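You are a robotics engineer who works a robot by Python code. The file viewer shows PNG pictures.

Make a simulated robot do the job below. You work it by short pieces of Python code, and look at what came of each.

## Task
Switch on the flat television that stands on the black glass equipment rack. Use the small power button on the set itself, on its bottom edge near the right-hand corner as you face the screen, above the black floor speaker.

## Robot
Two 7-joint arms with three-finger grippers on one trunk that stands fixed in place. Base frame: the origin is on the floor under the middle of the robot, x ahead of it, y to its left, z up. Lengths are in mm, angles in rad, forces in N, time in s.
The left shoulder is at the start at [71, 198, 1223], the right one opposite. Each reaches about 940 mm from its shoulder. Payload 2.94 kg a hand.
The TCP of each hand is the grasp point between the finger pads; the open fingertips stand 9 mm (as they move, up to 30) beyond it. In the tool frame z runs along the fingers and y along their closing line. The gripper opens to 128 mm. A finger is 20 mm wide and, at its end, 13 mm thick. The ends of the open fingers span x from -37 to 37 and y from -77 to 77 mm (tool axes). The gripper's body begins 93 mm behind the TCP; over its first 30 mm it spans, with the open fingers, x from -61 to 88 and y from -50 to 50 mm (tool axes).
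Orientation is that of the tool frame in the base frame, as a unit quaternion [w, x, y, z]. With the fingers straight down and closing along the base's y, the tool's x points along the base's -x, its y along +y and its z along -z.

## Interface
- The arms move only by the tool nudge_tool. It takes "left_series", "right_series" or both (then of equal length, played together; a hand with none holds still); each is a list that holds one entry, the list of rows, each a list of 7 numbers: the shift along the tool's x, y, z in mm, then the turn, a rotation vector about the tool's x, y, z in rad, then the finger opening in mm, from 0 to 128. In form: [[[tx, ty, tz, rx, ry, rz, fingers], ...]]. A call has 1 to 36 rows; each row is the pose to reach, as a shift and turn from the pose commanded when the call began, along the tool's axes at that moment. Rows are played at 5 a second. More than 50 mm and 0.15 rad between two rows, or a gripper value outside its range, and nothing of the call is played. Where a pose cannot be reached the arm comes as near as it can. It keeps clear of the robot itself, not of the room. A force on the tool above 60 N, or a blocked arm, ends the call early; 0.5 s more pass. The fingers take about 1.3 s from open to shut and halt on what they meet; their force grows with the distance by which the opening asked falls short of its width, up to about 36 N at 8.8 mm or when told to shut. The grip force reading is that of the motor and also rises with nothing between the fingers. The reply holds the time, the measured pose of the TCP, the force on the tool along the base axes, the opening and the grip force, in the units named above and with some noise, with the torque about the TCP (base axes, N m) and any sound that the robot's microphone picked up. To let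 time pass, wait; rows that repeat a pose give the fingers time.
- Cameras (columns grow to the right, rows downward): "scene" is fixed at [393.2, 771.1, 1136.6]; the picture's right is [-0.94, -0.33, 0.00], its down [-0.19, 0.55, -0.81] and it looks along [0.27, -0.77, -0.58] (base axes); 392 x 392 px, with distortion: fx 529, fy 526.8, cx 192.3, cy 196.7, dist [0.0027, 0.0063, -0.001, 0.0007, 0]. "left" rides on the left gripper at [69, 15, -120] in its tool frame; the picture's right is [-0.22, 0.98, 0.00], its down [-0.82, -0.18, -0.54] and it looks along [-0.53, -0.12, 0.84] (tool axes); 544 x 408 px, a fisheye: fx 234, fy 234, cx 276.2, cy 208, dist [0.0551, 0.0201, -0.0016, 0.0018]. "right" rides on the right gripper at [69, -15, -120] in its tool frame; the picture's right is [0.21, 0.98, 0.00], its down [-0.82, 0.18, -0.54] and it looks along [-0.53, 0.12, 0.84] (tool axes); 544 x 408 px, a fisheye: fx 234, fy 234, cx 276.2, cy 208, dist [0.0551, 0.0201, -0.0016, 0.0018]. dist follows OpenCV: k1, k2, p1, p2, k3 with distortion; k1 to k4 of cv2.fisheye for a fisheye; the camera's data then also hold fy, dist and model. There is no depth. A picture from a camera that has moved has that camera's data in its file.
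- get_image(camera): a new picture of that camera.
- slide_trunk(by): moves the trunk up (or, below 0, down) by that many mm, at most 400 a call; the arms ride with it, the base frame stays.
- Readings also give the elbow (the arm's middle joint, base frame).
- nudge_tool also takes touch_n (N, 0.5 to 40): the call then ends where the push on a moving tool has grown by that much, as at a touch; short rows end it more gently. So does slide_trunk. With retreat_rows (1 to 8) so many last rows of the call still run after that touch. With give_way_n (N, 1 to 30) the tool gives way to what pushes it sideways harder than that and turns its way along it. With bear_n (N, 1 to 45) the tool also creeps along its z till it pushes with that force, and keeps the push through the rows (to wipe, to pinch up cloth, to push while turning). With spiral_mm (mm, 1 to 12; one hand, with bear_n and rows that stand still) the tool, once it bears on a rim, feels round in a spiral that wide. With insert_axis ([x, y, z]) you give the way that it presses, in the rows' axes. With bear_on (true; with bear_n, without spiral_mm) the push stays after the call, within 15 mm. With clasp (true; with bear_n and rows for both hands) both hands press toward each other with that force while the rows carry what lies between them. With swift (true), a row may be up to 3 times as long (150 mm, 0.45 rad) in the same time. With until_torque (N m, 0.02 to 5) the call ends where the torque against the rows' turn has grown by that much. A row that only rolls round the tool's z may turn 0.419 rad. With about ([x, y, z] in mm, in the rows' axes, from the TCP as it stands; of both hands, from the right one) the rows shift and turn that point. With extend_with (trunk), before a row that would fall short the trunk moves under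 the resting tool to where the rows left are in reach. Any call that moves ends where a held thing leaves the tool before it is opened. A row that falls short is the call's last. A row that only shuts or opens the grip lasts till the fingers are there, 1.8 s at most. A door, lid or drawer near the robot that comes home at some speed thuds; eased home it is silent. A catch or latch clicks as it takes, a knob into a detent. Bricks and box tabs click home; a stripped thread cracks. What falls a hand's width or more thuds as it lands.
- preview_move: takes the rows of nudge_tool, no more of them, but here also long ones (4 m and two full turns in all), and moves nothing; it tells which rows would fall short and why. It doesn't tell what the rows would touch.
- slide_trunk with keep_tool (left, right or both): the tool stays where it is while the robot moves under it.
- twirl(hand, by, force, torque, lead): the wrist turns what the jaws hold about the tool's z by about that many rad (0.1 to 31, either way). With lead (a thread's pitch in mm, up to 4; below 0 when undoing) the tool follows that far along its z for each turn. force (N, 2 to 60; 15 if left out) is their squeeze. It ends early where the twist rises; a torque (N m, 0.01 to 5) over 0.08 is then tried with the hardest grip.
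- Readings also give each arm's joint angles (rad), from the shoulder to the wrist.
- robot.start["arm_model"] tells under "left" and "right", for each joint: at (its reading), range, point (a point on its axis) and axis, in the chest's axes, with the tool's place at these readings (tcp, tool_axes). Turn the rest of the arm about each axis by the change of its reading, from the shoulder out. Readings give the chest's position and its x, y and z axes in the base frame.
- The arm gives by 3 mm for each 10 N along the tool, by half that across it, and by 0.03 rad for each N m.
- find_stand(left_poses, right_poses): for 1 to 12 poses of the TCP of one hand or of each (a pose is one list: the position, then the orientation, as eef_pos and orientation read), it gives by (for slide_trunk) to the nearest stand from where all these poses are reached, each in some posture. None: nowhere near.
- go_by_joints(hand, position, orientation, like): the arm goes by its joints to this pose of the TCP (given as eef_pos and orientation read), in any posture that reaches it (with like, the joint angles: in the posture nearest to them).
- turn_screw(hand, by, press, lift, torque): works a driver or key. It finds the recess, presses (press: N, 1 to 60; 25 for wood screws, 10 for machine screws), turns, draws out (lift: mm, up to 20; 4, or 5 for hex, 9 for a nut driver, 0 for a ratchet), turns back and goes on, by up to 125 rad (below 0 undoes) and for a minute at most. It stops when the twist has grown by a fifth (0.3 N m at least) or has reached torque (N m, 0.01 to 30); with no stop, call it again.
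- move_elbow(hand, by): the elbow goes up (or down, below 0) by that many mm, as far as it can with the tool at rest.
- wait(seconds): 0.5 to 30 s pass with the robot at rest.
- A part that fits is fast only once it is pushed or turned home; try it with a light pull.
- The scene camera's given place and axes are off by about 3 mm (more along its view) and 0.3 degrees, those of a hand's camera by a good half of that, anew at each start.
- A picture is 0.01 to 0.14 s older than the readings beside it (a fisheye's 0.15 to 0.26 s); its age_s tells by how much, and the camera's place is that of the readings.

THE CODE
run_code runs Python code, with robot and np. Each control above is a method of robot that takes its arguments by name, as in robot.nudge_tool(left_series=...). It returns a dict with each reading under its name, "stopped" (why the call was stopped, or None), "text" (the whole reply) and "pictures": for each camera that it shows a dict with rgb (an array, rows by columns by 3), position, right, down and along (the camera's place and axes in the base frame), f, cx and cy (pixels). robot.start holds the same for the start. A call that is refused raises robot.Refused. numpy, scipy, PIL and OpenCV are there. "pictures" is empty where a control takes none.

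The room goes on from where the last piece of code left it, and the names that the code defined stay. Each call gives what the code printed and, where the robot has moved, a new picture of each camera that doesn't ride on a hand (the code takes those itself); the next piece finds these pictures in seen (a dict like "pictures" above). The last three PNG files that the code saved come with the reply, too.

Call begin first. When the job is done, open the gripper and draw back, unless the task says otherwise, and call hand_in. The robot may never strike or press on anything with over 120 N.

Request:
begin()

```text
The code runs in /workdir/runs/start0.
time_s: 0.0
left_eef_pos: [415.6, 361.0, 738.7]
left_orientation: [0.0, -0.001, 1.0, 0.0]
left_wrist_force: [0.7, -0.2, 0.8]
left_torque: [-0.02, 0.0, 0.01]
left_width: 128.2
left_grip_force: 0.2
left_joint angles: [0.33, 0.942, -0.122, 1.918, 0.873, -1.573, 0.445]
left_elbow: [101.4, 482.7, 995.6]
right_eef_pos: [647.2, -38.9, 812.3]
right_orientation: [0.0, 0.0, 1.0, 0.0]
right_wrist_force: [0.5, 0.1, 0.7]
right_torque: [-0.01, 0.02, -0.02]
right_width: 128.0
right_grip_force: 0.1
right_joint angles: [1.569, 0.66, -1.237, 1.251, 1.304, -1.382, 0.932]
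right_elbow: [426.3, -285.9, 1120.8]
trunk travel left (down, up): [-441.0, 106.0]
chest position: [45.5, 0.1, 1232.8]
chest axes: [[0.9046, 0.0004, -0.4263], [-0.0004, 1.0, 0.0], [0.4263, 0.0002, 0.9046]]
at 0 s; pictures: scene
```

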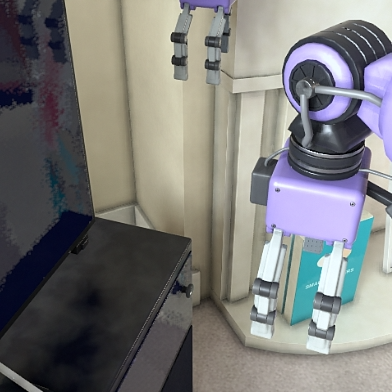

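```python
from PIL import Image
import json
print(robot.start.keys())
print(robot.start['text'] if 'text' in robot.start else '')
print(robot.start['arm_model'])
def save(p,name,s=2):
    im=Image.fromarray(p['rgb']); im=im.resize((im.width*s,im.height*s),Image.LANCZOS); im.save(name)
P={}
for c in ['scene','left','right']:
    r=robot.get_image(camera=c)
    p=r['pictures'][c]; P[c]=p
    print(c,{k:v for k,v in p.items() if k!='rgb'})
    save(p,c+'.png')
```

```text
dict_keys(['stopped', 'text', 'time_s', 'left_eef_pos', 'left_orientation', 'left_wrist_force', 'left_torque', 'left_width', 'left_grip_force', 'left_joint angles', 'left_elbow', 'right_eef_pos', 'right_orientation', 'right_wrist_force', 'right_torque', 'right_width', 'right_grip_force', 'right_joint angles', 'right_elbow', 'trunk travel left (down, up)', 'chest position', 'chest axes', 'pictures', 'arm_model'])
time_s: 0.0
left_eef_pos: [415.6, 361.0, 738.7]
left_orientation: [0.0, -0.001, 1.0, 0.0]
left_wrist_force: [0.7, -0.2, 0.8]
left_torque: [-0.02, 0.0, 0.01]
left_width: 128.2
left_grip_force: 0.2
left_joint angles: [0.33, 0.942, -0.122, 1.918, 0.873, -1.573, 0.445]
left_elbow: [101.4, 482.7, 995.6]
right_eef_pos: [647.2, -38.9, 812.3]
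right_orientation: [0.0, 0.0, 1.0, 0.0]
right_wrist_force: [0.5, 0.1, 0.7]
right_torque: [-0.01, 0.02, -0.02]
right_width: 128.0
right_grip_force: 0.1
right_joint angles: [1.569, 0.66, -1.237, 1.251, 1.304, -1.382, 0.932]
right_elbow: [426.3, -285.9, 1120.8]
trunk travel left (down, up): [-441.0, 106.0]
chest position: [45.5, 0.1, 1232.8]
chest axes: [[0.9046, 0.0004, -0.4263], [-0.0004, 1.0, 0.0], [0.4263, 0.0002, 0.9046]]
{'left': {'at': [0.33074, 0.94265, -0.12182, 1.91899, 0.87301, -1.57324, 0.44471], 'range': [[-1.15192, 2.96706], [-0.40143, 2.56563], [-2.56563, 2.56563], [0.03491, 2.51327], [-2.86234, 2.86234], [-2.00713, 2.00713], [-3.00197, 3.00197]], 'point': [[20.0, 125.6, 0.0], [27.0, 198.2, 1.1], [55.4, 285.2, -58.5], [151.7, 482.8, -191.0], [257.4, 458.3, -163.2], [443.8, 360.2, -74.8], [467.2, 360.2, -124.6]], 'axis': [[0.0, -0.9553, -0.2955], [0.9458, -0.096, 0.3102], [-0.2599, -0.7963, 0.5462], [0.0782, -0.5811, -0.81], [-0.8161, 0.4294, -0.3868], [-0.3885, -0.9031, -0.1829], [-0.4259, 0.0, 0.9048]], 'slides': [False, False, False, False, False, False, False], 'tcp': [545.2, 360.2, -290.2], 'tool_axes': [[-0.9048, -0.0009, -0.4259], [-0.0008, 1.0, -0.0004], [0.4259, 0.0, -0.9048]]}, 'right': {'at': [1.56992, 0.66043, -1.23814, 1.25192, 1.30324, -1.38213, 0.93131], 'range': [[-1.15192, 2.96706], [-0.40143, 2.56563], [-2.56563, 2.56563], [0.03491, 2.51327], [-2.86234, 2.86234], [-2.00713, 2.00713], [-3.00197, 3.00197]], 'point': [[20.0, -125.6, 0.0], [41.6, -192.2, 20.6], [143.8, -229.0, 31.9], [392.6, -285.5, 59.8], [482.7, -220.0, 71.0], [622.2, -39.9, 89.3], [645.6, -39.9, 39.5]], 'axis': [[0.0, -0.9553, 0.2955], [-0.0009, -0.2955, -0.9553], [0.9358, -0.3372, 0.1034], [-0.1143, -0.0125, 0.9934], [0.6102, 0.7882, 0.0802], [0.7258, -0.5967, 0.3421], [0.4263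, -0.0002, -0.9046]], 'slides': [False, False, False, False, False, False, False], 'tcp': [723.6, -40.0, -126.0], 'tool_axes': [[-0.9046, 0.0, -0.4263], [0.0, 1.0, -0.0002], [0.4263, -0.0002, -0.9046]]}}
scene {'position': array([ 393.2,  771.1, 1136.6]), 'right': array([-0.9433, -0.332 ,  0.    ]), 'down': array([-0.1937,  0.5502, -0.8123]), 'along': array([ 0.2697, -0.7662, -0.5833]), 'f': 529.0, 'cx': 192.3, 'cy': 196.7, 'fy': 526.8, 'dist': array([ 0.0027,  0.0063, -0.001 ,  0.0007,  0.    ]), 'model': 'radial', 'age_s': 0.109}
left {'position': array([345.7, 376.3, 861.4]), 'right': array([ 0.2134,  0.977 , -0.0015]), 'down': array([ 0.8217, -0.1786,  0.5411]), 'along': array([ 0.5285, -0.1168, -0.8409]), 'f': 234.0, 'cx': 276.2, 'cy': 208.0, 'fy': 234.0, 'dist': array([ 0.0551,  0.0201, -0.0016,  0.0018]), 'model': 'fisheye', 'age_s': 0.207}
right {'position': array([577.1, -52.7, 931.6]), 'right': array([-0.2144,  0.9767, -0.0016]), 'down': array([0.822 , 0.1813, 0.54  ]), 'along': array([ 0.5276,  0.1144, -0.8417]), 'f': 234.0, 'cx': 276.2, 'cy': 208.0, 'fy': 234.0, 'dist': array([ 0.0551,  0.0201, -0.0016,  0.0018]), 'model': 'fisheye', 'age_s': 0.157}
at 0 s; pictures: scene.png, left.png, right.png
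```

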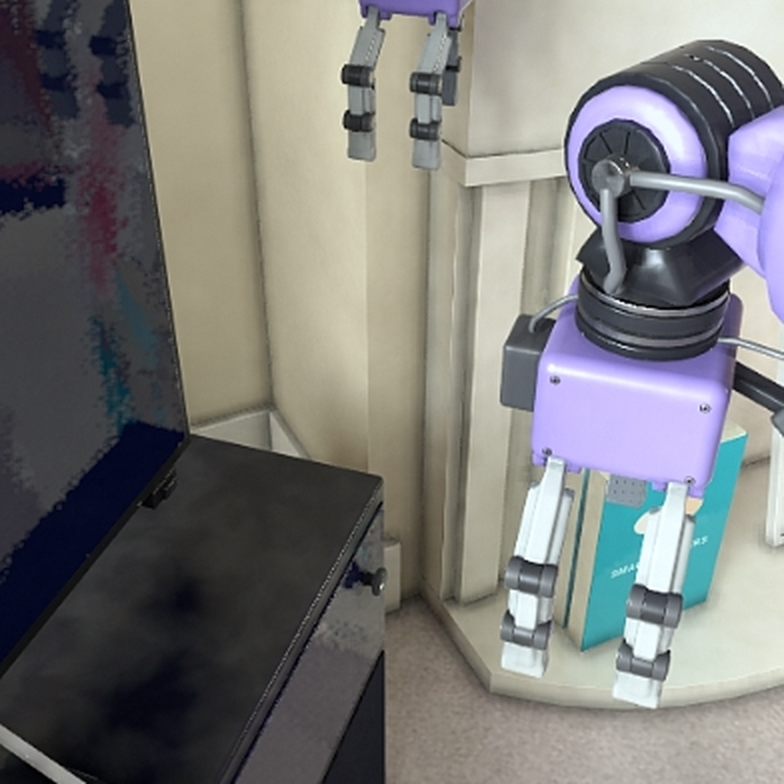

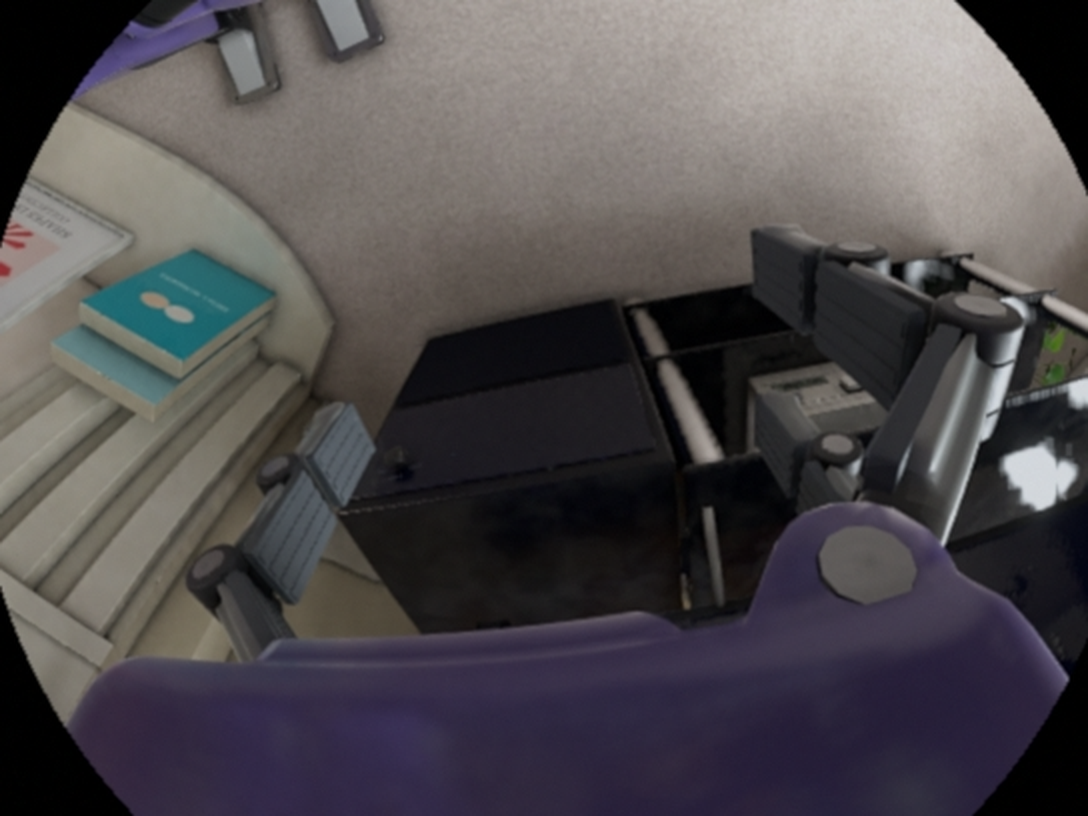

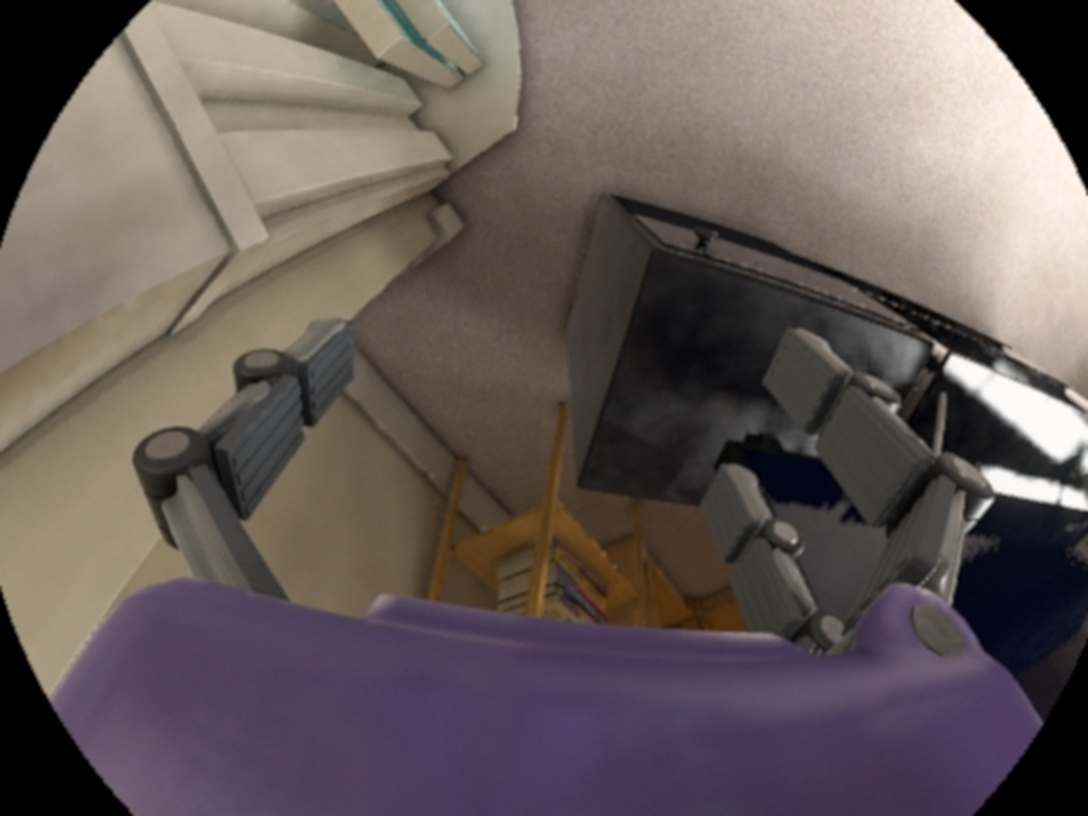

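```python
import cv2
from scipy.spatial.transform import Rotation as Rot
def ray(p,u,v):
    K=np.array([[p['f'],0,p['cx']],[0,p['fy'],p['cy']],[0,0,1.]])
    pt=np.array([[[u,v]]],float)
    if p['model']=='fisheye':
        n=cv2.fisheye.undistortPoints(pt,K,np.array(p['dist'],float))[0,0]
    else:
        n=cv2.undistortPoints(pt,K,np.array(p['dist'],float))[0,0]
    d=n[0]*p['right']+n[1]*p['down']+p['along']
    return np.array(p['position'],float),d/np.linalg.norm(d)
def proj(p,X):
    X=np.atleast_2d(np.array(X,float))-p['position']
    c=np.stack([X@p['right'],X@p['down'],X@p['along']],1)
    if p['model']=='fisheye':
        r=np.hypot(c[:,0],c[:,1]); th=np.arctan2(r,c[:,2]); k=p['dist']
        td=th*(1+k[0]*th**2+k[1]*th**4+k[2]*th**6+k[3]*th**8)
        return np.stack([p['cx']+p['f']*td*c[:,0]/np.maximum(r,1e-9),p['cy']+p['fy']*td*c[:,1]/np.maximum(r,1e-9)],1)
    K=np.array([[p['f'],0,p['cx']],[0,p['fy'],p['cy']],[0,0,1.]])
    return cv2.projectPoints(c,np.zeros(3),np.zeros(3),K,np.array(p['dist'],float))[0][:,0]
def tri(obs):
    A=np.zeros((3,3));b=np.zeros(3);R=[ray(*o) for o in obs]
    for o,d in R:
        M=np.eye(3)-np.outer(d,d);A+=M;b+=M@o
    X=np.linalg.solve(A,b)
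    return X,[float(np.linalg.norm(np.cross(X-o,d))) for o,d in R]
def onz(p,u,v,z):
    o,d=ray(p,u,v);return o+d*(z-o[2])/d[2]
def crop(p,u0,v0,u1,v1,name,s=8,gamma=0.6):
    a=p['rgb'][v0:v1,u0:u1].astype(float)/255
    a=(a**gamma*255).astype(np.uint8)
    Image.fromarray(a).resize(((u1-u0)*s,(v1-v0)*s),Image.BICUBIC).save(name)
crop(P['scene'],40,190,140,290,'a.png',9,0.5)
crop(P['right'],270,80,500,300,'b.png',4,0.55)
crop(P['left'],150,130,420,340,'c.png',4,0.5)
```

```text
at 0 s; pictures: a.png, b.png, c.png
```

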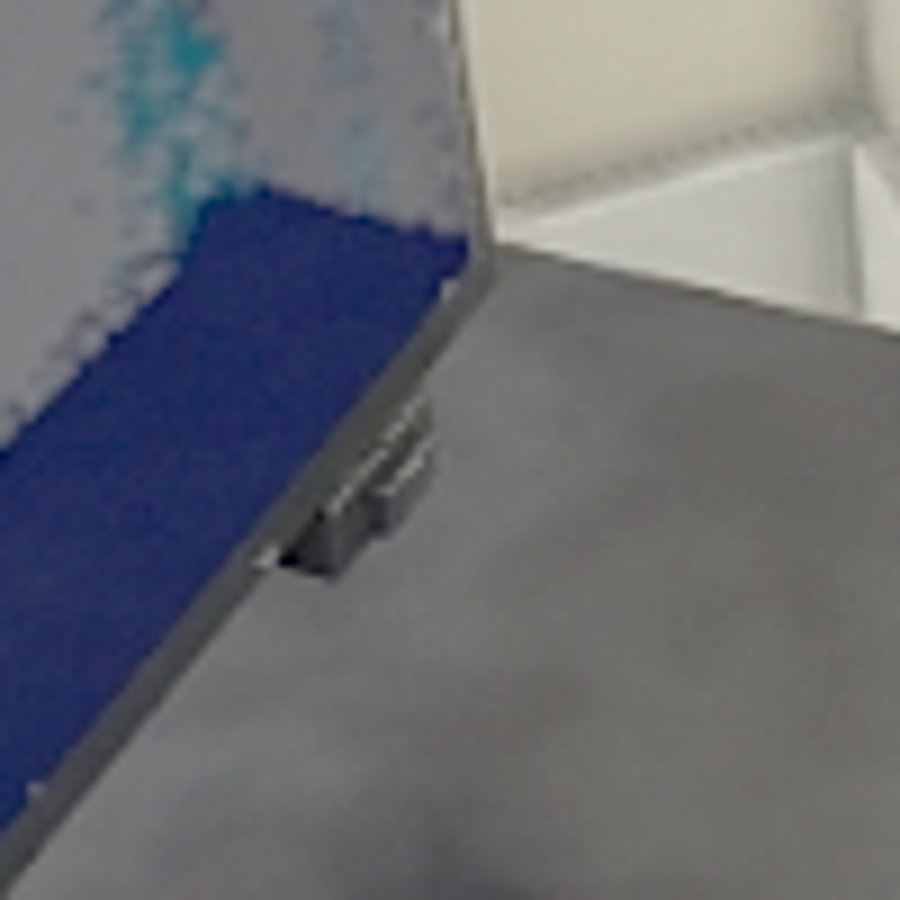

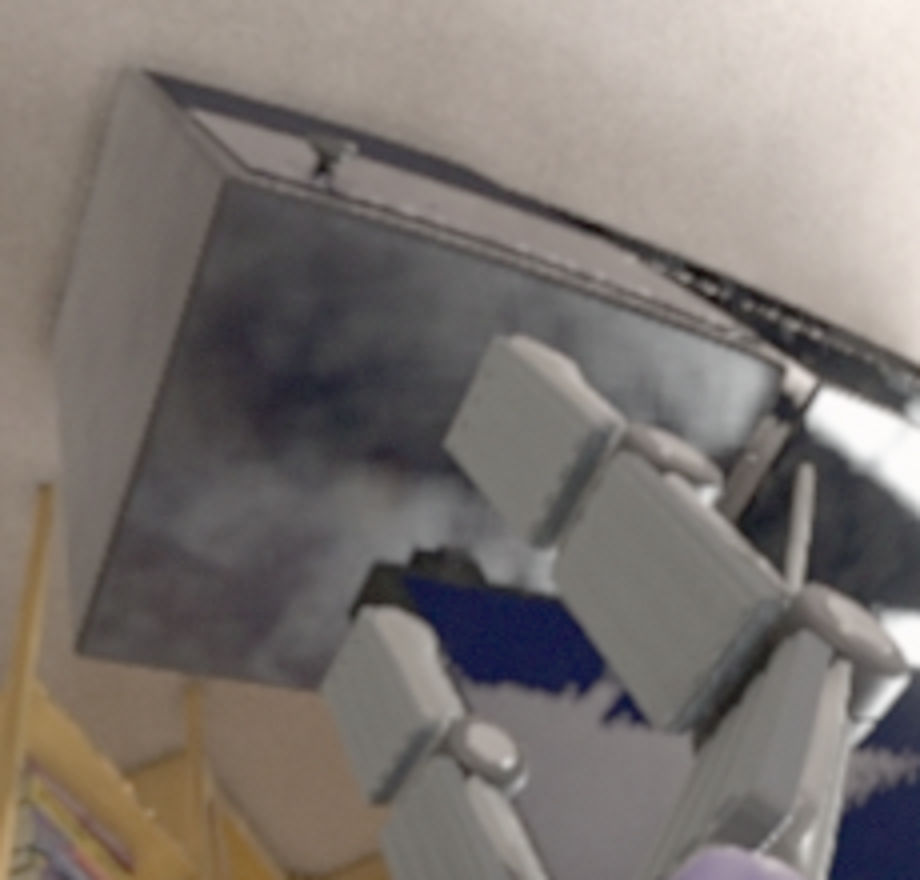

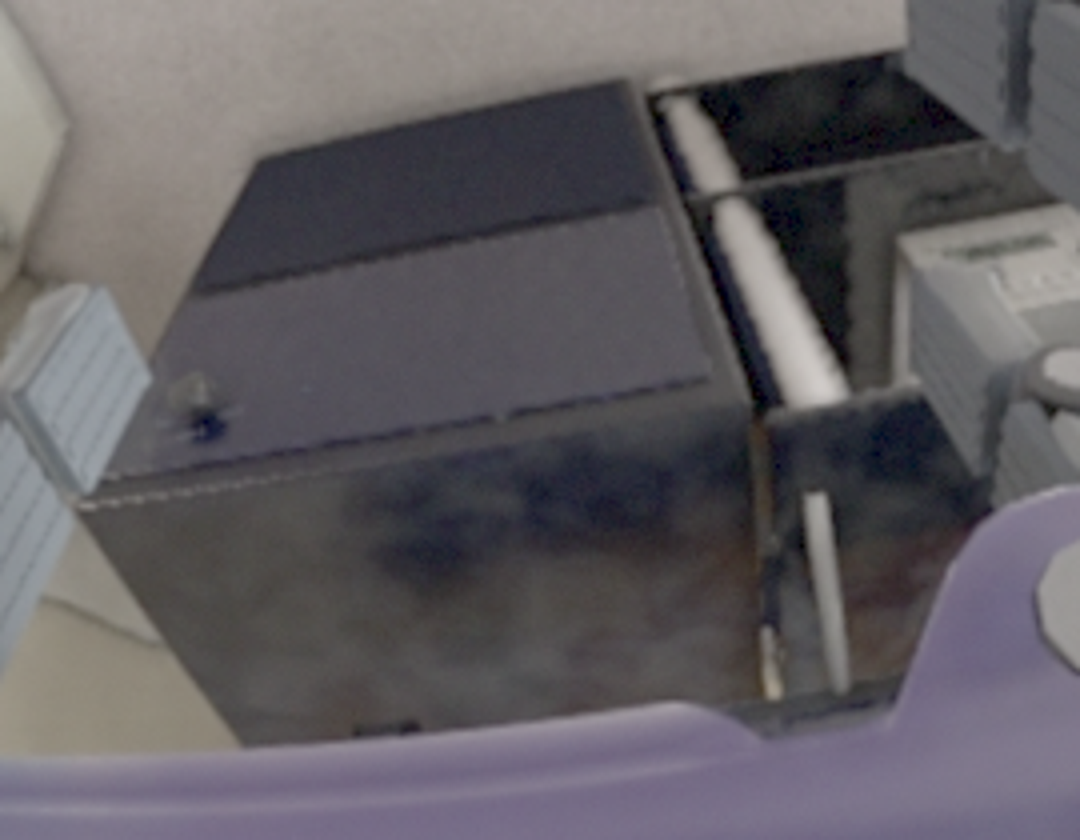

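```python
S,L,Rr=P['scene'],P['left'],P['right']
print('spk FR',tri([(S,191,238.5),(Rr,327,124.5),(L,170,256)]))
print('button',tri([(S,85,245),(Rr,381,218),(L,247,312)]))
print('tv corner',tri([(S,95,220),(Rr,364,221)]))
print('spk FL',tri([(Rr,466,171),(L,337,231)]))
print('foot tip',tri([(Rr,471.5,196),(L,354,253.5)]))
print('knob',tri([(S,188,291),(Rr,352,116),(L,198,227)]))
```

```text
spk FR (array([647.69760529,  59.3254456 , 498.97691111]), [1.7937079261864102, 0.5091623695688483, 1.8066573599033282])
button (array([781.74430619, 209.94962423, 568.8660991 ]), [4.979000921134434, 2.654457772899097, 5.3099082089020575])
tv corner (array([784.00424945, 162.88498553, 584.70327965]), [2.7893440802267766, 2.789344080226529])
spk FL (array([650.13463562, 432.02479656, 498.1087575 ]), [3.2736314866529628, 3.2736314866530782])
foot tip (array([695.48737069, 460.39596119, 527.03159895]), [1.279935613821189, 1.2799356138210172])
knob (array([627.72908023, 124.41809825, 430.82701422]), [2.207863924338489, 1.6605015664763936, 2.182515002095808])
at 0 s; pictures: none, as the robot has not moved
```

```python
def q2R(q): return Rot.from_quat([q[1],q[2],q[3],q[0]])
def R2q(R):
    q=R.as_quat(); return [float(q[3]),float(q[0]),float(q[1]),float(q[2])]
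def ori(tilt,yaw=0,roll=0):
    # tilt: degrees below the horizontal; roll 0 = camera below; 180 = camera above
    R0=q2R([0,0,1,0])
    return Rot.from_euler('z',yaw,degrees=True)*Rot.from_euler('y',-(90-tilt),degrees=True)*R0*Rot.from_euler('z',roll,degrees=True)
print(ori(30).as_matrix().round(2))
for hand in ['left','right']:
  for t,ro in [(30,0),(20,180),(20,90),(20,-90),(45,0)]:
    poses=[[x,y,z]+R2q(ori(t,0,ro)) for x,y,z in [(790,210,570),(680,210,600),(790,140,570)]]
    try:
        r=robot.find_stand(**{hand+'_poses':poses}); print(hand,t,ro,r['text'])
    except Exception as e: print(hand,t,ro,e)
```

```text
[[-0.5   0.    0.87]
 [ 0.    1.    0.  ]
 [-0.87  0.   -0.5 ]]
left 30 0 by: -300.0
left 20 180 by: -300.0
left 20 90 by: -300.0
left 20 -90 by: -300.0
left 45 0 by: -300.0
right 30 0 by: -400.0
right 20 180 by: -400.0
right 20 90 by: -400.0
right 20 -90 by: -400.0
right 45 0 by: -400.0
at 0 s; pictures: scene
```

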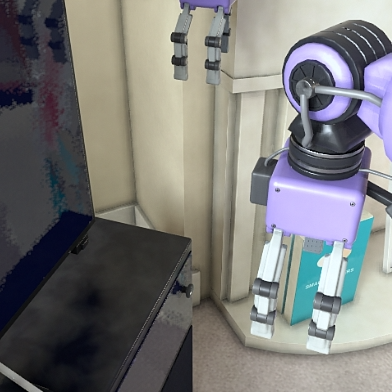

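```python
print('mantel corner',tri([(S,233,93),(Rr,134,119)]))
print('hearth corner',tri([(S,246,346),(Rr,258,62),(L,165,162)]))
print('book top',tri([(S,373,215),(L,41,153)]), tri([(S,291,326),(L,137,147)]))
print('book top2',tri([(S,293,233),(L,92,181)]))
for uv in [(10,185),(60,150),(118,125),(70,20)]:
    print(uv,ray(Rr,*uv))
```

```text
mantel corner (array([ 650.55993376, -208.31837221,  675.78137089]), [1.263341068228511, 1.2633410682284396])
hearth corner (array([ 558.21812579, -126.80825381,   15.51565619]), [8.392048187470984, 2.979461172261822, 9.471592338619864])
book top (array([ 330.16980337, -149.48019041,  485.28538755]), [2.535546153475461, 2.5355461534756047]) (array([ 465.6267169 , -250.11519614,  -11.92018547]), [5.520080644203959, 5.520080644203927])
book top2 (array([ 496.17630815, -333.51153173,  235.07679154]), [8.618200044253305, 8.618200044253413])
(10, 185) (array([577.1, -52.7, 931.6]), array([ 0.38588727, -0.80154243, -0.45675021]))
(60, 150) (array([577.1, -52.7, 931.6]), array([ 0.32172826, -0.70735549, -0.62939585]))
(118, 125) (array([577.1, -52.7, 931.6]), array([ 0.26156874, -0.55324309, -0.79088803]))
(70, 20) (array([577.1, -52.7, 931.6]), array([-0.10616343, -0.69500754, -0.71112154]))
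at 0 s; pictures: none, as the robot has not moved
```

```python
for uv in [(134,119),(110,75),(78,20)]: print(onz(Rr,*uv,676))
for uv in [(233,93),(283,88)]: print(onz(S,*uv,676))
state={}
def upd(r):
    global state
    if 'left_eef_pos' in r: state=r
    return r
state=robot.start
def rows_to(hand,pos,R,grip=None,step=30,astep=0.1,hold=1,about=None):
    p0=np.array(state[hand+'_eef_pos']);R0=q2R(state[hand+'_orientation'])
    if R is None: R=R0
    d=R0.inv().apply(np.array(pos,float)-p0); rv=(R0.inv()*R).as_rotvec()
    n=int(max(1,np.ceil(np.linalg.norm(d)/step),np.ceil(np.linalg.norm(rv)/astep)))
    g=min(128,state[hand+'_width']) if grip is None else grip
    rows=[list(map(float,np.r_[d*k/n,rv*k/n,g])) for k in range(1,n+1)]
    return rows+[rows[-1]]*hold
def show(r):
    print('stopped:',r.get('stopped'))
    for h in ['left','right']:
        print(h,r[h+'_eef_pos'],r[h+'_orientation'],'F',r[h+'_wrist_force'],'w',r[h+'_width'],'elb',r[h+'_elbow'],'q',r[h+'_joint angles'])
rows=rows_to('right',[500,-80,950],None,128)
print(robot.preview_move(right_series=[rows])['text'])
```

```text
[ 651.78700519 -208.11180807  676.        ]
[ 602.29801409 -241.38690812  676.        ]
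[ 539.58142263 -290.00215759  676.        ]
[ 649.08734941 -207.58091671  676.        ]
[ 557.19094906 -266.00489405  676.        ]
every row is in reach
at 0 s; pictures: scene
```

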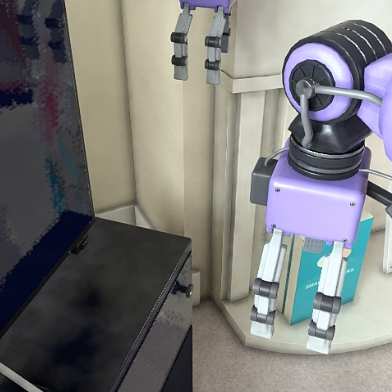

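```python
rows=rows_to('left',[400,290,830],ori(35,-70),128)
print(len(rows))
pv=robot.preview_move(left_series=[rows]);print(pv['text'])
if 'every row' in pv['text']:
    r=upd(robot.nudge_tool(left_series=[rows]));show(r)
    p=robot.get_image(camera='left')['pictures']['left'];L1=p
    Image.fromarray(p['rgb'][::-1,::-1]).resize((1088,816),Image.LANCZOS).save('left.png')
```

```text
17
every row is in reach
stopped: None
left [400.3, 290.1, 829.9] [0.378, 0.511, 0.725, -0.265] F [1.2, 0.2, 0.4] w 128.2 elb [-1.5, 484.9, 1009.3] q [0.014, 0.885, 0.222, 1.88, 1.822, -1.168, -1.354]
right [647.1, -39.0, 812.5] [0.0, 0.0, 1.0, 0.0] F [-0.4, 0.0, 1.0] w 128.0 elb [426.3, -285.9, 1120.8] q [1.571, 0.66, -1.237, 1.251, 1.304, -1.382, 0.93]
at 4 s; pictures: scene, left.png
```

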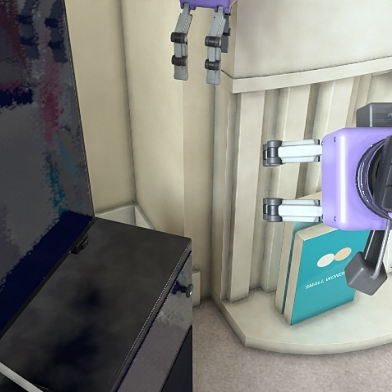

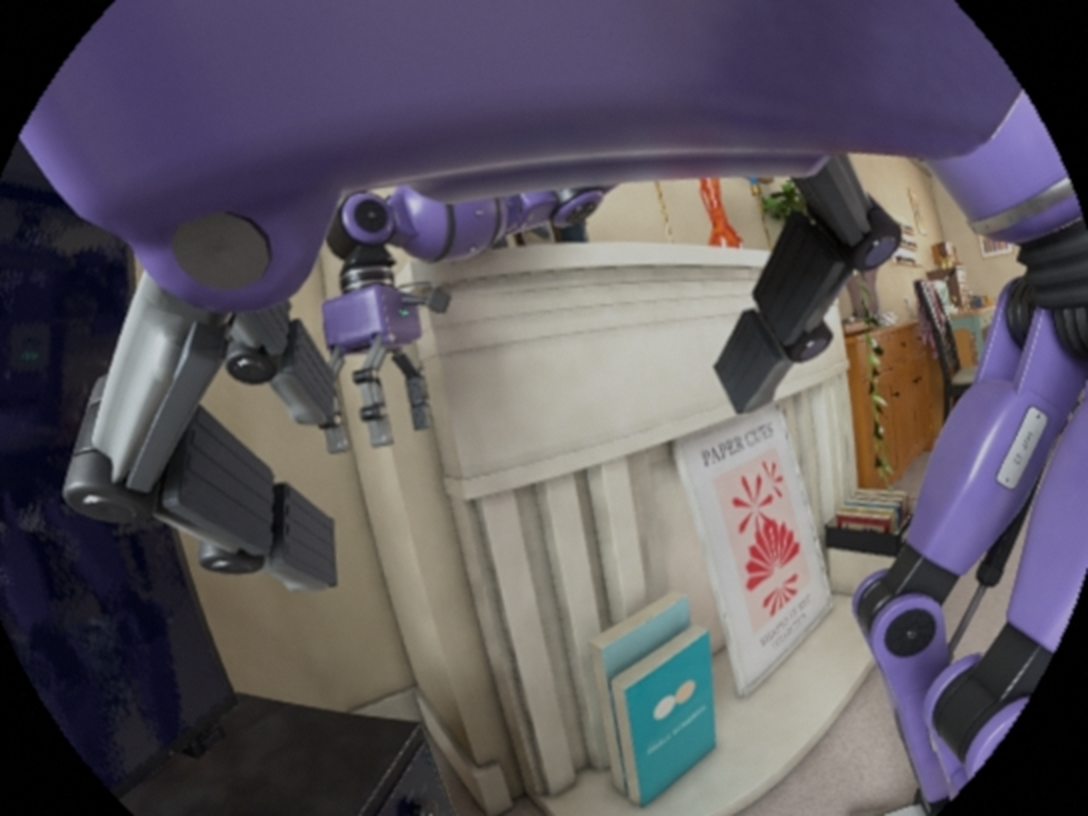

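```python
def fl(x,y): return (543.25-x/2,407.25-y/2)
for xy in [(465,482),(600,447),(680,420),(845,362)]:
    print(xy,onz(L1,*fl(*xy),676))
n=np.array([-0.57,0.82,0]);P0=np.array([650,-208,676.])
for xy in [(412,262),(520,248),(640,243),(765,252),(640,265),(640,295)]:
    o,d=ray(L1,*fl(*xy))
    print(xy,[ (o+d*((P0+n*off-o)@n)/(d@n)).round() for off in (0,40,80)])
print('elbow px',(np.array([543.25,407.25])-proj(L1,state['right_elbow']))*2)
crop(dict(rgb=L1['rgb'][::-1,::-1]),140,70,440,260,'a.png',4,1.0)
```

```text
(465, 482) [ 701.15047736 -346.52299239  676.        ]
(600, 447) [ 468.76105476 -514.02192951  676.        ]
(680, 420) [ 286.71028764 -712.56367485  676.        ]
(845, 362) [ -527.33659397 -1559.28948776   676.        ]
(412, 262) [array([ 660., -201., 1042.]), array([ 643., -164., 1030.]), array([ 626., -128., 1019.])]
(520, 248) [array([ 516., -301., 1049.]), array([ 507., -259., 1037.]), array([ 498., -216., 1025.])]
(640, 243) [array([ 321., -437., 1048.]), array([ 324., -386., 1036.]), array([ 327., -336., 1024.])]
(765, 252) [array([  34., -636., 1027.]), array([  53., -574., 1016.]), array([  73., -512., 1005.])]
(640, 265) [array([ 329., -431., 1007.]), array([ 332., -381.,  997.]), array([ 334., -330.,  987.])]
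(640, 295) [array([ 340., -423.,  952.]), array([ 342., -373.,  945.]), array([ 344., -324.,  939.])]
elbow px [[564.32722234 190.33306855]]
at 4 s; pictures: a.png
```

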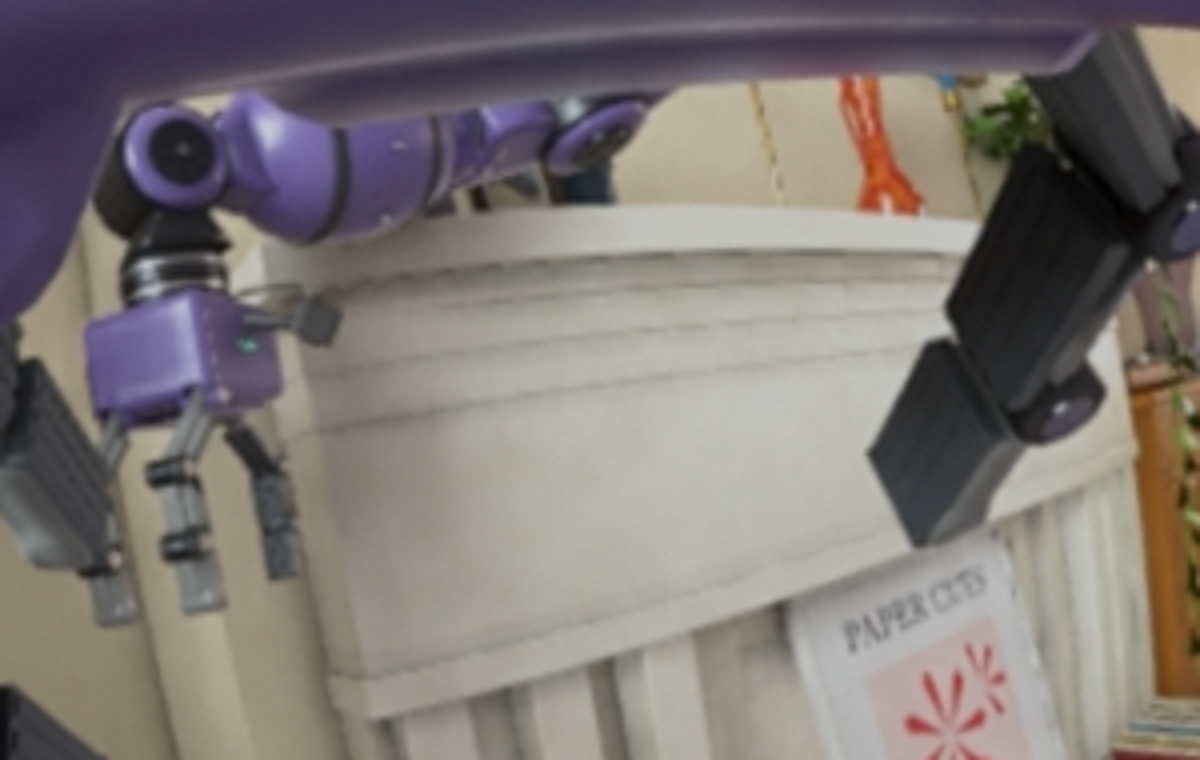

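```python
S1=seen['scene'] if 'scene' in seen else S
print('bottom corner',tri([(S,233,93),(Rr,134,119),(L1,*fl(467,499))]))
print('bottom corner SL',tri([(S,233,93),(L1,*fl(467,499))]))
print('top corner',tri([(S,233,79),(Rr,119,125),(L1,*fl(464,481))]))
print('book',tri([(S1,292,325),(L,137,147),(L1,*fl(643,806))]))
print('spk',tri([(S,191,238.5),(Rr,327,124.5),(L,170,256),(L1,*fl(420,723))]))
print('tv corner',tri([(S,95,220),(L1,*fl(238,703))]))
print('button',tri([(S,85,245),(L1,*fl(212,740))]))
for xy in [(467,499),(600,463),(675,437),(845,372)]:
    print(xy,onz(L1,*fl(*xy),676))
crop(dict(rgb=L1['rgb'][::-1,::-1]),60,320,160,400,'a.png',10,0.5)
```

```text
bottom corner (array([ 648.15158637, -207.66256855,  678.09190226]), [2.0585095378166125, 3.1179029923320227, 4.373896758120043])
bottom corner SL (array([ 647.14002511, -209.50626879,  677.45568341]), [3.0337542519167657, 3.033754251917202])
top corner (array([ 649.06784669, -210.41933941,  706.15729865]), [2.2366243536718207, 2.796548254599599, 4.984234684118284])
book (array([ 458.12587389, -226.56688043,   17.18242104]), [1.7575821706458503, 9.283935045566945, 7.870303909324894])
spk (array([646.94730001,  58.90412154, 497.65237571]), [0.5535653765378723, 0.9961027223403216, 3.2312860209601126, 3.6084977941403906])
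tv corner (array([782.99612387, 161.15714532, 580.46337903]), [0.9533362801682534, 0.9533362801682079])
button (array([776.31580862, 210.21493931, 569.61417867]), [1.5113866576286865, 1.5113866576286707])
(467, 499) [ 650.38205358 -223.1273344   676.        ]
(600, 463) [ 456.74988978 -359.97141485  676.        ]
(675, 437) [ 316.76732509 -497.44000785  676.        ]
(845, 372) [ -343.58146383 -1163.25271022   676.        ]
at 4 s; pictures: a.png
```

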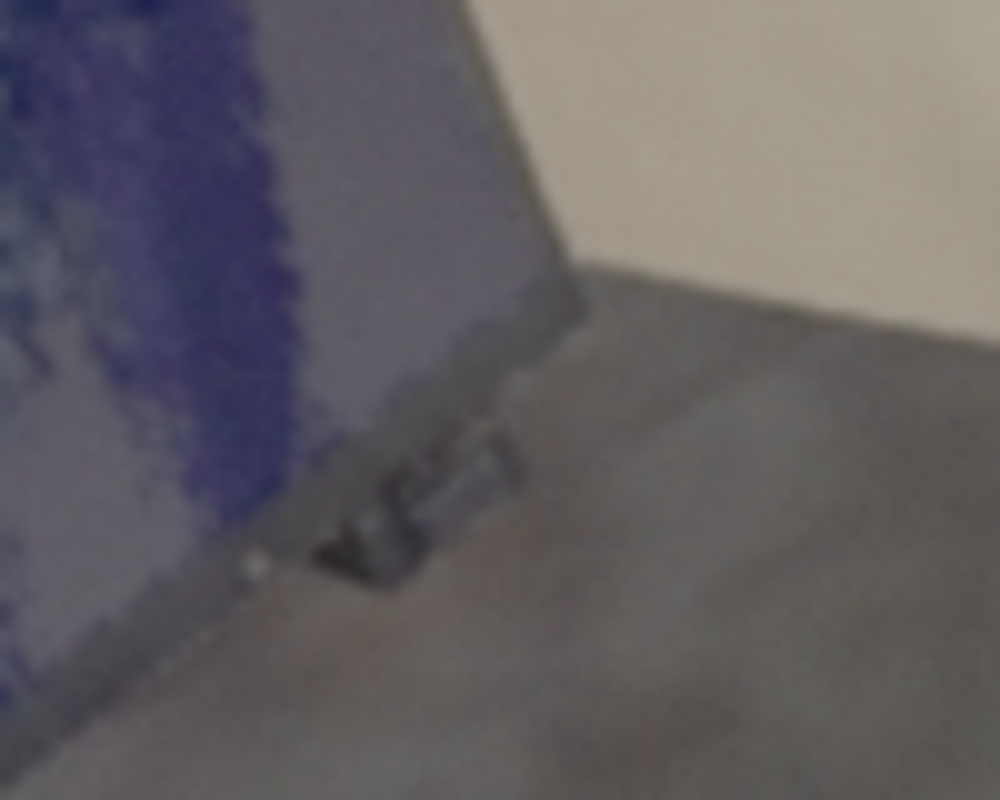

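```python
def dface(X): return float((np.array(X)-P0)@n)
r=upd(robot.slide_trunk(by=95));show(r);print(r['chest position'],r['chest axes'],dface(r['right_elbow']))
rows=rows_to('right',[600,50,930],None,128)
pv=robot.preview_move(right_series=[rows]);print(pv['text'])
if 'every row' in pv['text']:
    r=upd(robot.nudge_tool(right_series=[rows]));show(r);print(r['chest position'],dface(r['right_elbow']))
def snap(c,name=None,flip=False,gamma=0.8):
    p=robot.get_image(camera=c)['pictures'][c]
    a=p['rgb'][::-1,::-1] if flip else p['rgb']
    a=((a/255.)**gamma*255).astype(np.uint8)
    Image.fromarray(a).resize((a.shape[1]*2,a.shape[0]*2),Image.LANCZOS).save(name or c+'.png')
    return p
L2=snap('left',flip=True)
```

```text
stopped: None
left [398.1, 289.3, 923.9] [0.377, 0.508, 0.728, -0.264] F [0.1, -0.7, 0.2] w 128.2 elb [-4.7, 461.4, 1075.2] q [-0.017, 0.782, 0.126, 1.738, 1.71, -1.283, -1.328]
right [647.1, -39.0, 902.7] [-0.002, -0.001, 1.0, 0.0] F [1.0, 0.0, 1.4] w 128.0 elb [365.2, -217.0, 1181.5] q [1.215, 0.335, -0.831, 0.864, 0.962, -1.518, 0.628]
[-6.4, -0.4, 1333.5] [[0.9863, 0.0, -0.1648], [0.0, 1.0, 0.0], [0.1648, 0.0, 0.9863]] 154.956
every row is in reach
stopped: None
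left [398.7, 289.0, 923.9] [0.378, 0.509, 0.727, -0.264] F [-0.1, 0.4, -0.3] w 128.2 elb [-4.3, 458.0, 1072.2] q [-0.016, 0.784, 0.126, 1.74, 1.71, -1.283, -1.326]
right [599.3, 47.5, 932.5] [0.0, -0.001, 1.0, -0.001] F [0.9, 0.2, -0.6] w 128.0 elb [358.8, -189.3, 1169.6] q [1.215, 0.255, -0.843, 1.049, 0.922, -1.627, 0.848]
[-6.7, -0.8, 1333.7] 181.31799999999998
at 7 s; pictures: scene, left.png
```

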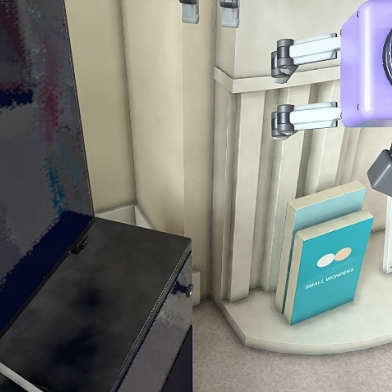

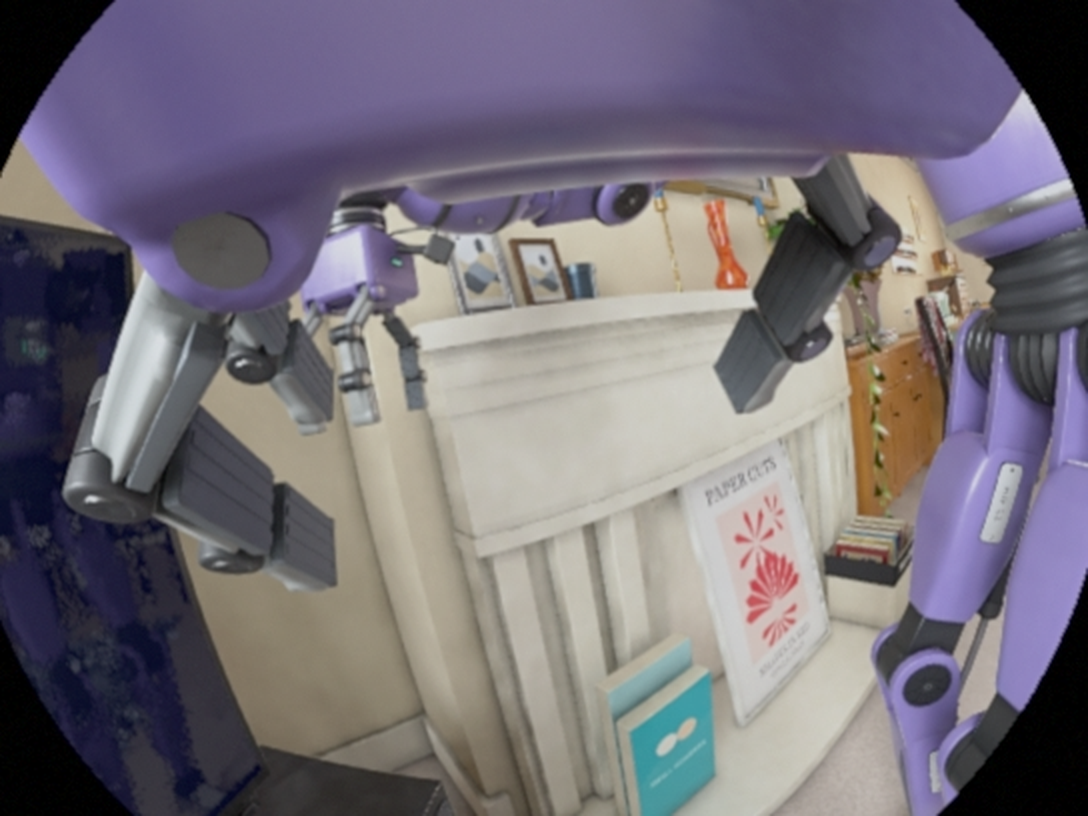

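```python
def go(hand,pos,R,grip=None,**kw):
    rows=rows_to(hand,pos,R,grip,**{k:kw.pop(k) for k in ['step','astep','hold'] if k in kw})
    pv=robot.preview_move(**{hand+'_series':[rows]})
    if 'every row' not in pv['text']:
        print('PREVIEW:',pv['text']);return None
    r=upd(robot.nudge_tool(**{hand+'_series':[rows]},**kw));return r
r=go('left',[500,380,1000],ori(35,0),128);show(r)
r=go('right',[590,50,980],ori(65,10),128);show(r);print(dface(r['right_elbow']))
r=upd(robot.move_elbow(hand='right',by=-100));show(r);print(dface(r['right_elbow']))
```

```text
stopped: None
left [502.2, 381.1, 1001.0] [0.462, 0.001, 0.887, -0.002] F [-0.8, 0.8, -0.5] w 128.2 elb [-5.2, 380.4, 1012.3] q [0.009, 0.501, 0.279, 2.121, 0.543, -1.063, 0.052]
right [599.2, 49.1, 933.4] [0.0, -0.001, 1.0, -0.001] F [-0.5, -0.2, 0.8] w 128.0 elb [358.8, -189.3, 1169.6] q [1.215, 0.255, -0.841, 1.049, 0.922, -1.627, 0.846]
stopped: None
left [502.2, 381.0, 1000.6] [0.462, 0.002, 0.887, -0.002] F [-0.4, 0.8, 0.3] w 128.2 elb [-5.2, 380.4, 1012.3] q [0.007, 0.501, 0.278, 2.121, 0.543, -1.061, 0.052]
right [593.5, 50.6, 981.1] [0.215, -0.082, 0.973, 0.02] F [0.6, -0.5, 0.9] w 128.0 elb [336.9, -263.1, 1149.7] q [1.094, 0.436, -0.913, 1.6, 0.644, -1.517, 0.974]
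133.28499999999997
stopped: None
left [502.0, 381.3, 1000.9] [0.462, 0.002, 0.887, -0.002] F [-0.6, 0.1, -0.8] w 128.2 elb [-5.4, 381.5, 1017.1] q [0.007, 0.503, 0.281, 2.122, 0.546, -1.061, 0.051]
right [593.7, 50.6, 981.2] [0.217, -0.085, 0.972, 0.021] F [0.4, -0.6, 0.0] w 128.0 elb [263.3, -166.4, 1055.8] q [0.82, 0.065, -0.421, 1.59, 0.155, -1.714, 0.504]
254.53099999999998
at 13 s; pictures: scene
```

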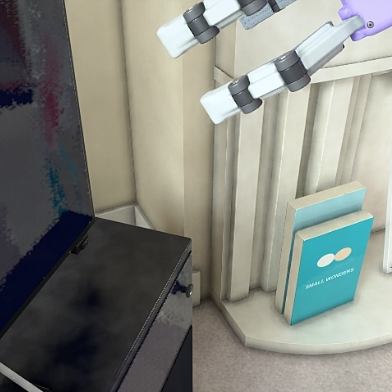

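```python
r=go('right',[590,50,1020],ori(40,20),128);show(r);print(dface(r['right_elbow']))
if dface(r['right_elbow'])>200:
    for k in range(2):
        r=upd(robot.slide_trunk(by=-60));show(r);print(r['chest position'],r['chest axes'][0],dface(r['right_elbow']))
        if dface(r['right_elbow'])<190 or r['stopped']: break
```

```text
stopped: None
left [503.1, 382.0, 1000.7] [0.462, 0.002, 0.887, -0.002] F [-0.3, 0.2, -0.2] w 128.2 elb [-5.4, 381.5, 1017.1] q [0.007, 0.503, 0.279, 2.122, 0.546, -1.061, 0.051]
right [587.3, 48.9, 1018.8] [0.415, -0.155, 0.894, 0.072] F [0.1, 0.6, 0.7] w 128.0 elb [207.3, -226.2, 1012.9] q [0.618, 0.188, -0.503, 1.895, 0.066, -1.353, 0.428]
237.415
stopped: None
left [502.1, 379.6, 943.8] [0.462, 0.001, 0.887, -0.001] F [0.2, 0.4, -0.3] w 128.2 elb [-14.5, 431.3, 989.1] q [0.017, 0.658, 0.295, 2.234, 0.546, -0.97, 0.244]
right [587.2, 50.4, 960.5] [0.414, -0.159, 0.893, 0.073] F [0.3, -1.0, 0.0] w 128.0 elb [198.1, -185.3, 921.5] q [0.682, 0.08, -0.387, 2.028, -0.042, -1.429, 0.267]
[32.9, -0.9, 1271.2] [0.9339, 0.0, -0.3576] 276.19699999999995
stopped: None
left [501.3, 380.9, 882.4] [0.461, 0.0, 0.888, -0.001] F [0.2, 0.5, -0.2] w 128.2 elb [-18.0, 449.4, 952.8] q [0.028, 0.738, 0.323, 2.286, 0.538, -0.923, 0.346]
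right [586.8, 49.1, 899.8] [0.414, -0.159, 0.893, 0.073] F [-0.3, -0.5, 0.2] w 128.0 elb [188.2, -155.2, 851.7] q [0.731, 0.002, -0.325, 2.091, -0.105, -1.457, 0.161]
[52.6, 0.6, 1210.0] [0.8872, 0.0001, -0.4614] 306.522
at 17 s; pictures: scene
```

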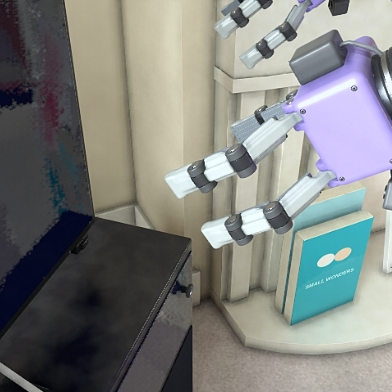

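```python
for k in range(4):
    r=upd(robot.slide_trunk(by=-70));show(r);print(r['chest position'],r['chest axes'][0],dface(r['right_elbow']))
    if dface(r['right_elbow'])<190 or r['stopped']: break
L3=snap('left',flip=True,gamma=0.6);R3=snap('right',flip=True,gamma=0.6)
```

```text
stopped: None
left [502.2, 379.8, 811.6] [0.461, -0.001, 0.888, -0.001] F [-0.1, 0.3, 0.5] w 128.2 elb [-17.1, 456.7, 894.5] q [0.038, 0.77, 0.349, 2.313, 0.527, -0.89, 0.391]
right [588.5, 49.4, 830.2] [0.416, -0.155, 0.893, 0.072] F [-0.4, -1.2, -0.2] w 128.0 elb [175.9, -132.4, 778.2] q [0.763, -0.059, -0.286, 2.129, -0.157, -1.457, 0.087]
[65.7, -0.2, 1140.3] [0.8461, 0.0001, -0.533] 332.229
stopped: None
left [502.2, 379.8, 742.0] [0.46, 0.0, 0.888, 0.0] F [-0.1, -0.2, 0.0] w 128.2 elb [-15.1, 462.5, 833.0] q [0.044, 0.771, 0.368, 2.33, 0.513, -0.86, 0.408]
right [586.8, 49.8, 760.0] [0.415, -0.154, 0.894, 0.072] F [-0.9, 0.4, -0.8] w 128.0 elb [168.1, -117.9, 709.0] q [0.777, -0.101, -0.264, 2.155, -0.19, -1.449, 0.033]
[78.1, -0.1, 1075.9] [0.8123, 0.0001, -0.5832] 348.56499999999994
stopped: None
left [501.3, 380.0, 672.2] [0.46, 0.0, 0.888, 0.0] F [0.0, 0.5, 0.1] w 128.2 elb [-19.9, 458.9, 774.7] q [0.037, 0.761, 0.398, 2.356, 0.506, -0.833, 0.412]
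right [588.1, 49.7, 690.7] [0.415, -0.155, 0.893, 0.072] F [0.6, 0.8, 0.2] w 128.0 elb [166.9, -107.9, 639.6] q [0.787, -0.127, -0.262, 2.196, -0.222, -1.442, -0.005]
[94.1, 0.6, 1009.3] [0.7754, 0.0, -0.6314] 357.44899999999996
stopped: None
left [500.5, 380.4, 602.1] [0.46, 0.0, 0.888, 0.0] F [0.5, -0.2, -0.2] w 128.2 elb [-19.9, 458.6, 709.8] q [0.01, 0.759, 0.466, 2.416, 0.522, -0.815, 0.426]
right [588.2, 49.9, 620.2] [0.415, -0.155, 0.894, 0.073] F [0.6, -0.4, 0.6] w 128.0 elb [166.8, -89.8, 561.2] q [0.81, -0.173, -0.269, 2.269, -0.271, -1.475, -0.058]
[116.3, 0.0, 930.0] [0.7281, 0.0, -0.6854] 372.34799999999996
at 23 s; pictures: scene, left.png, right.png
```

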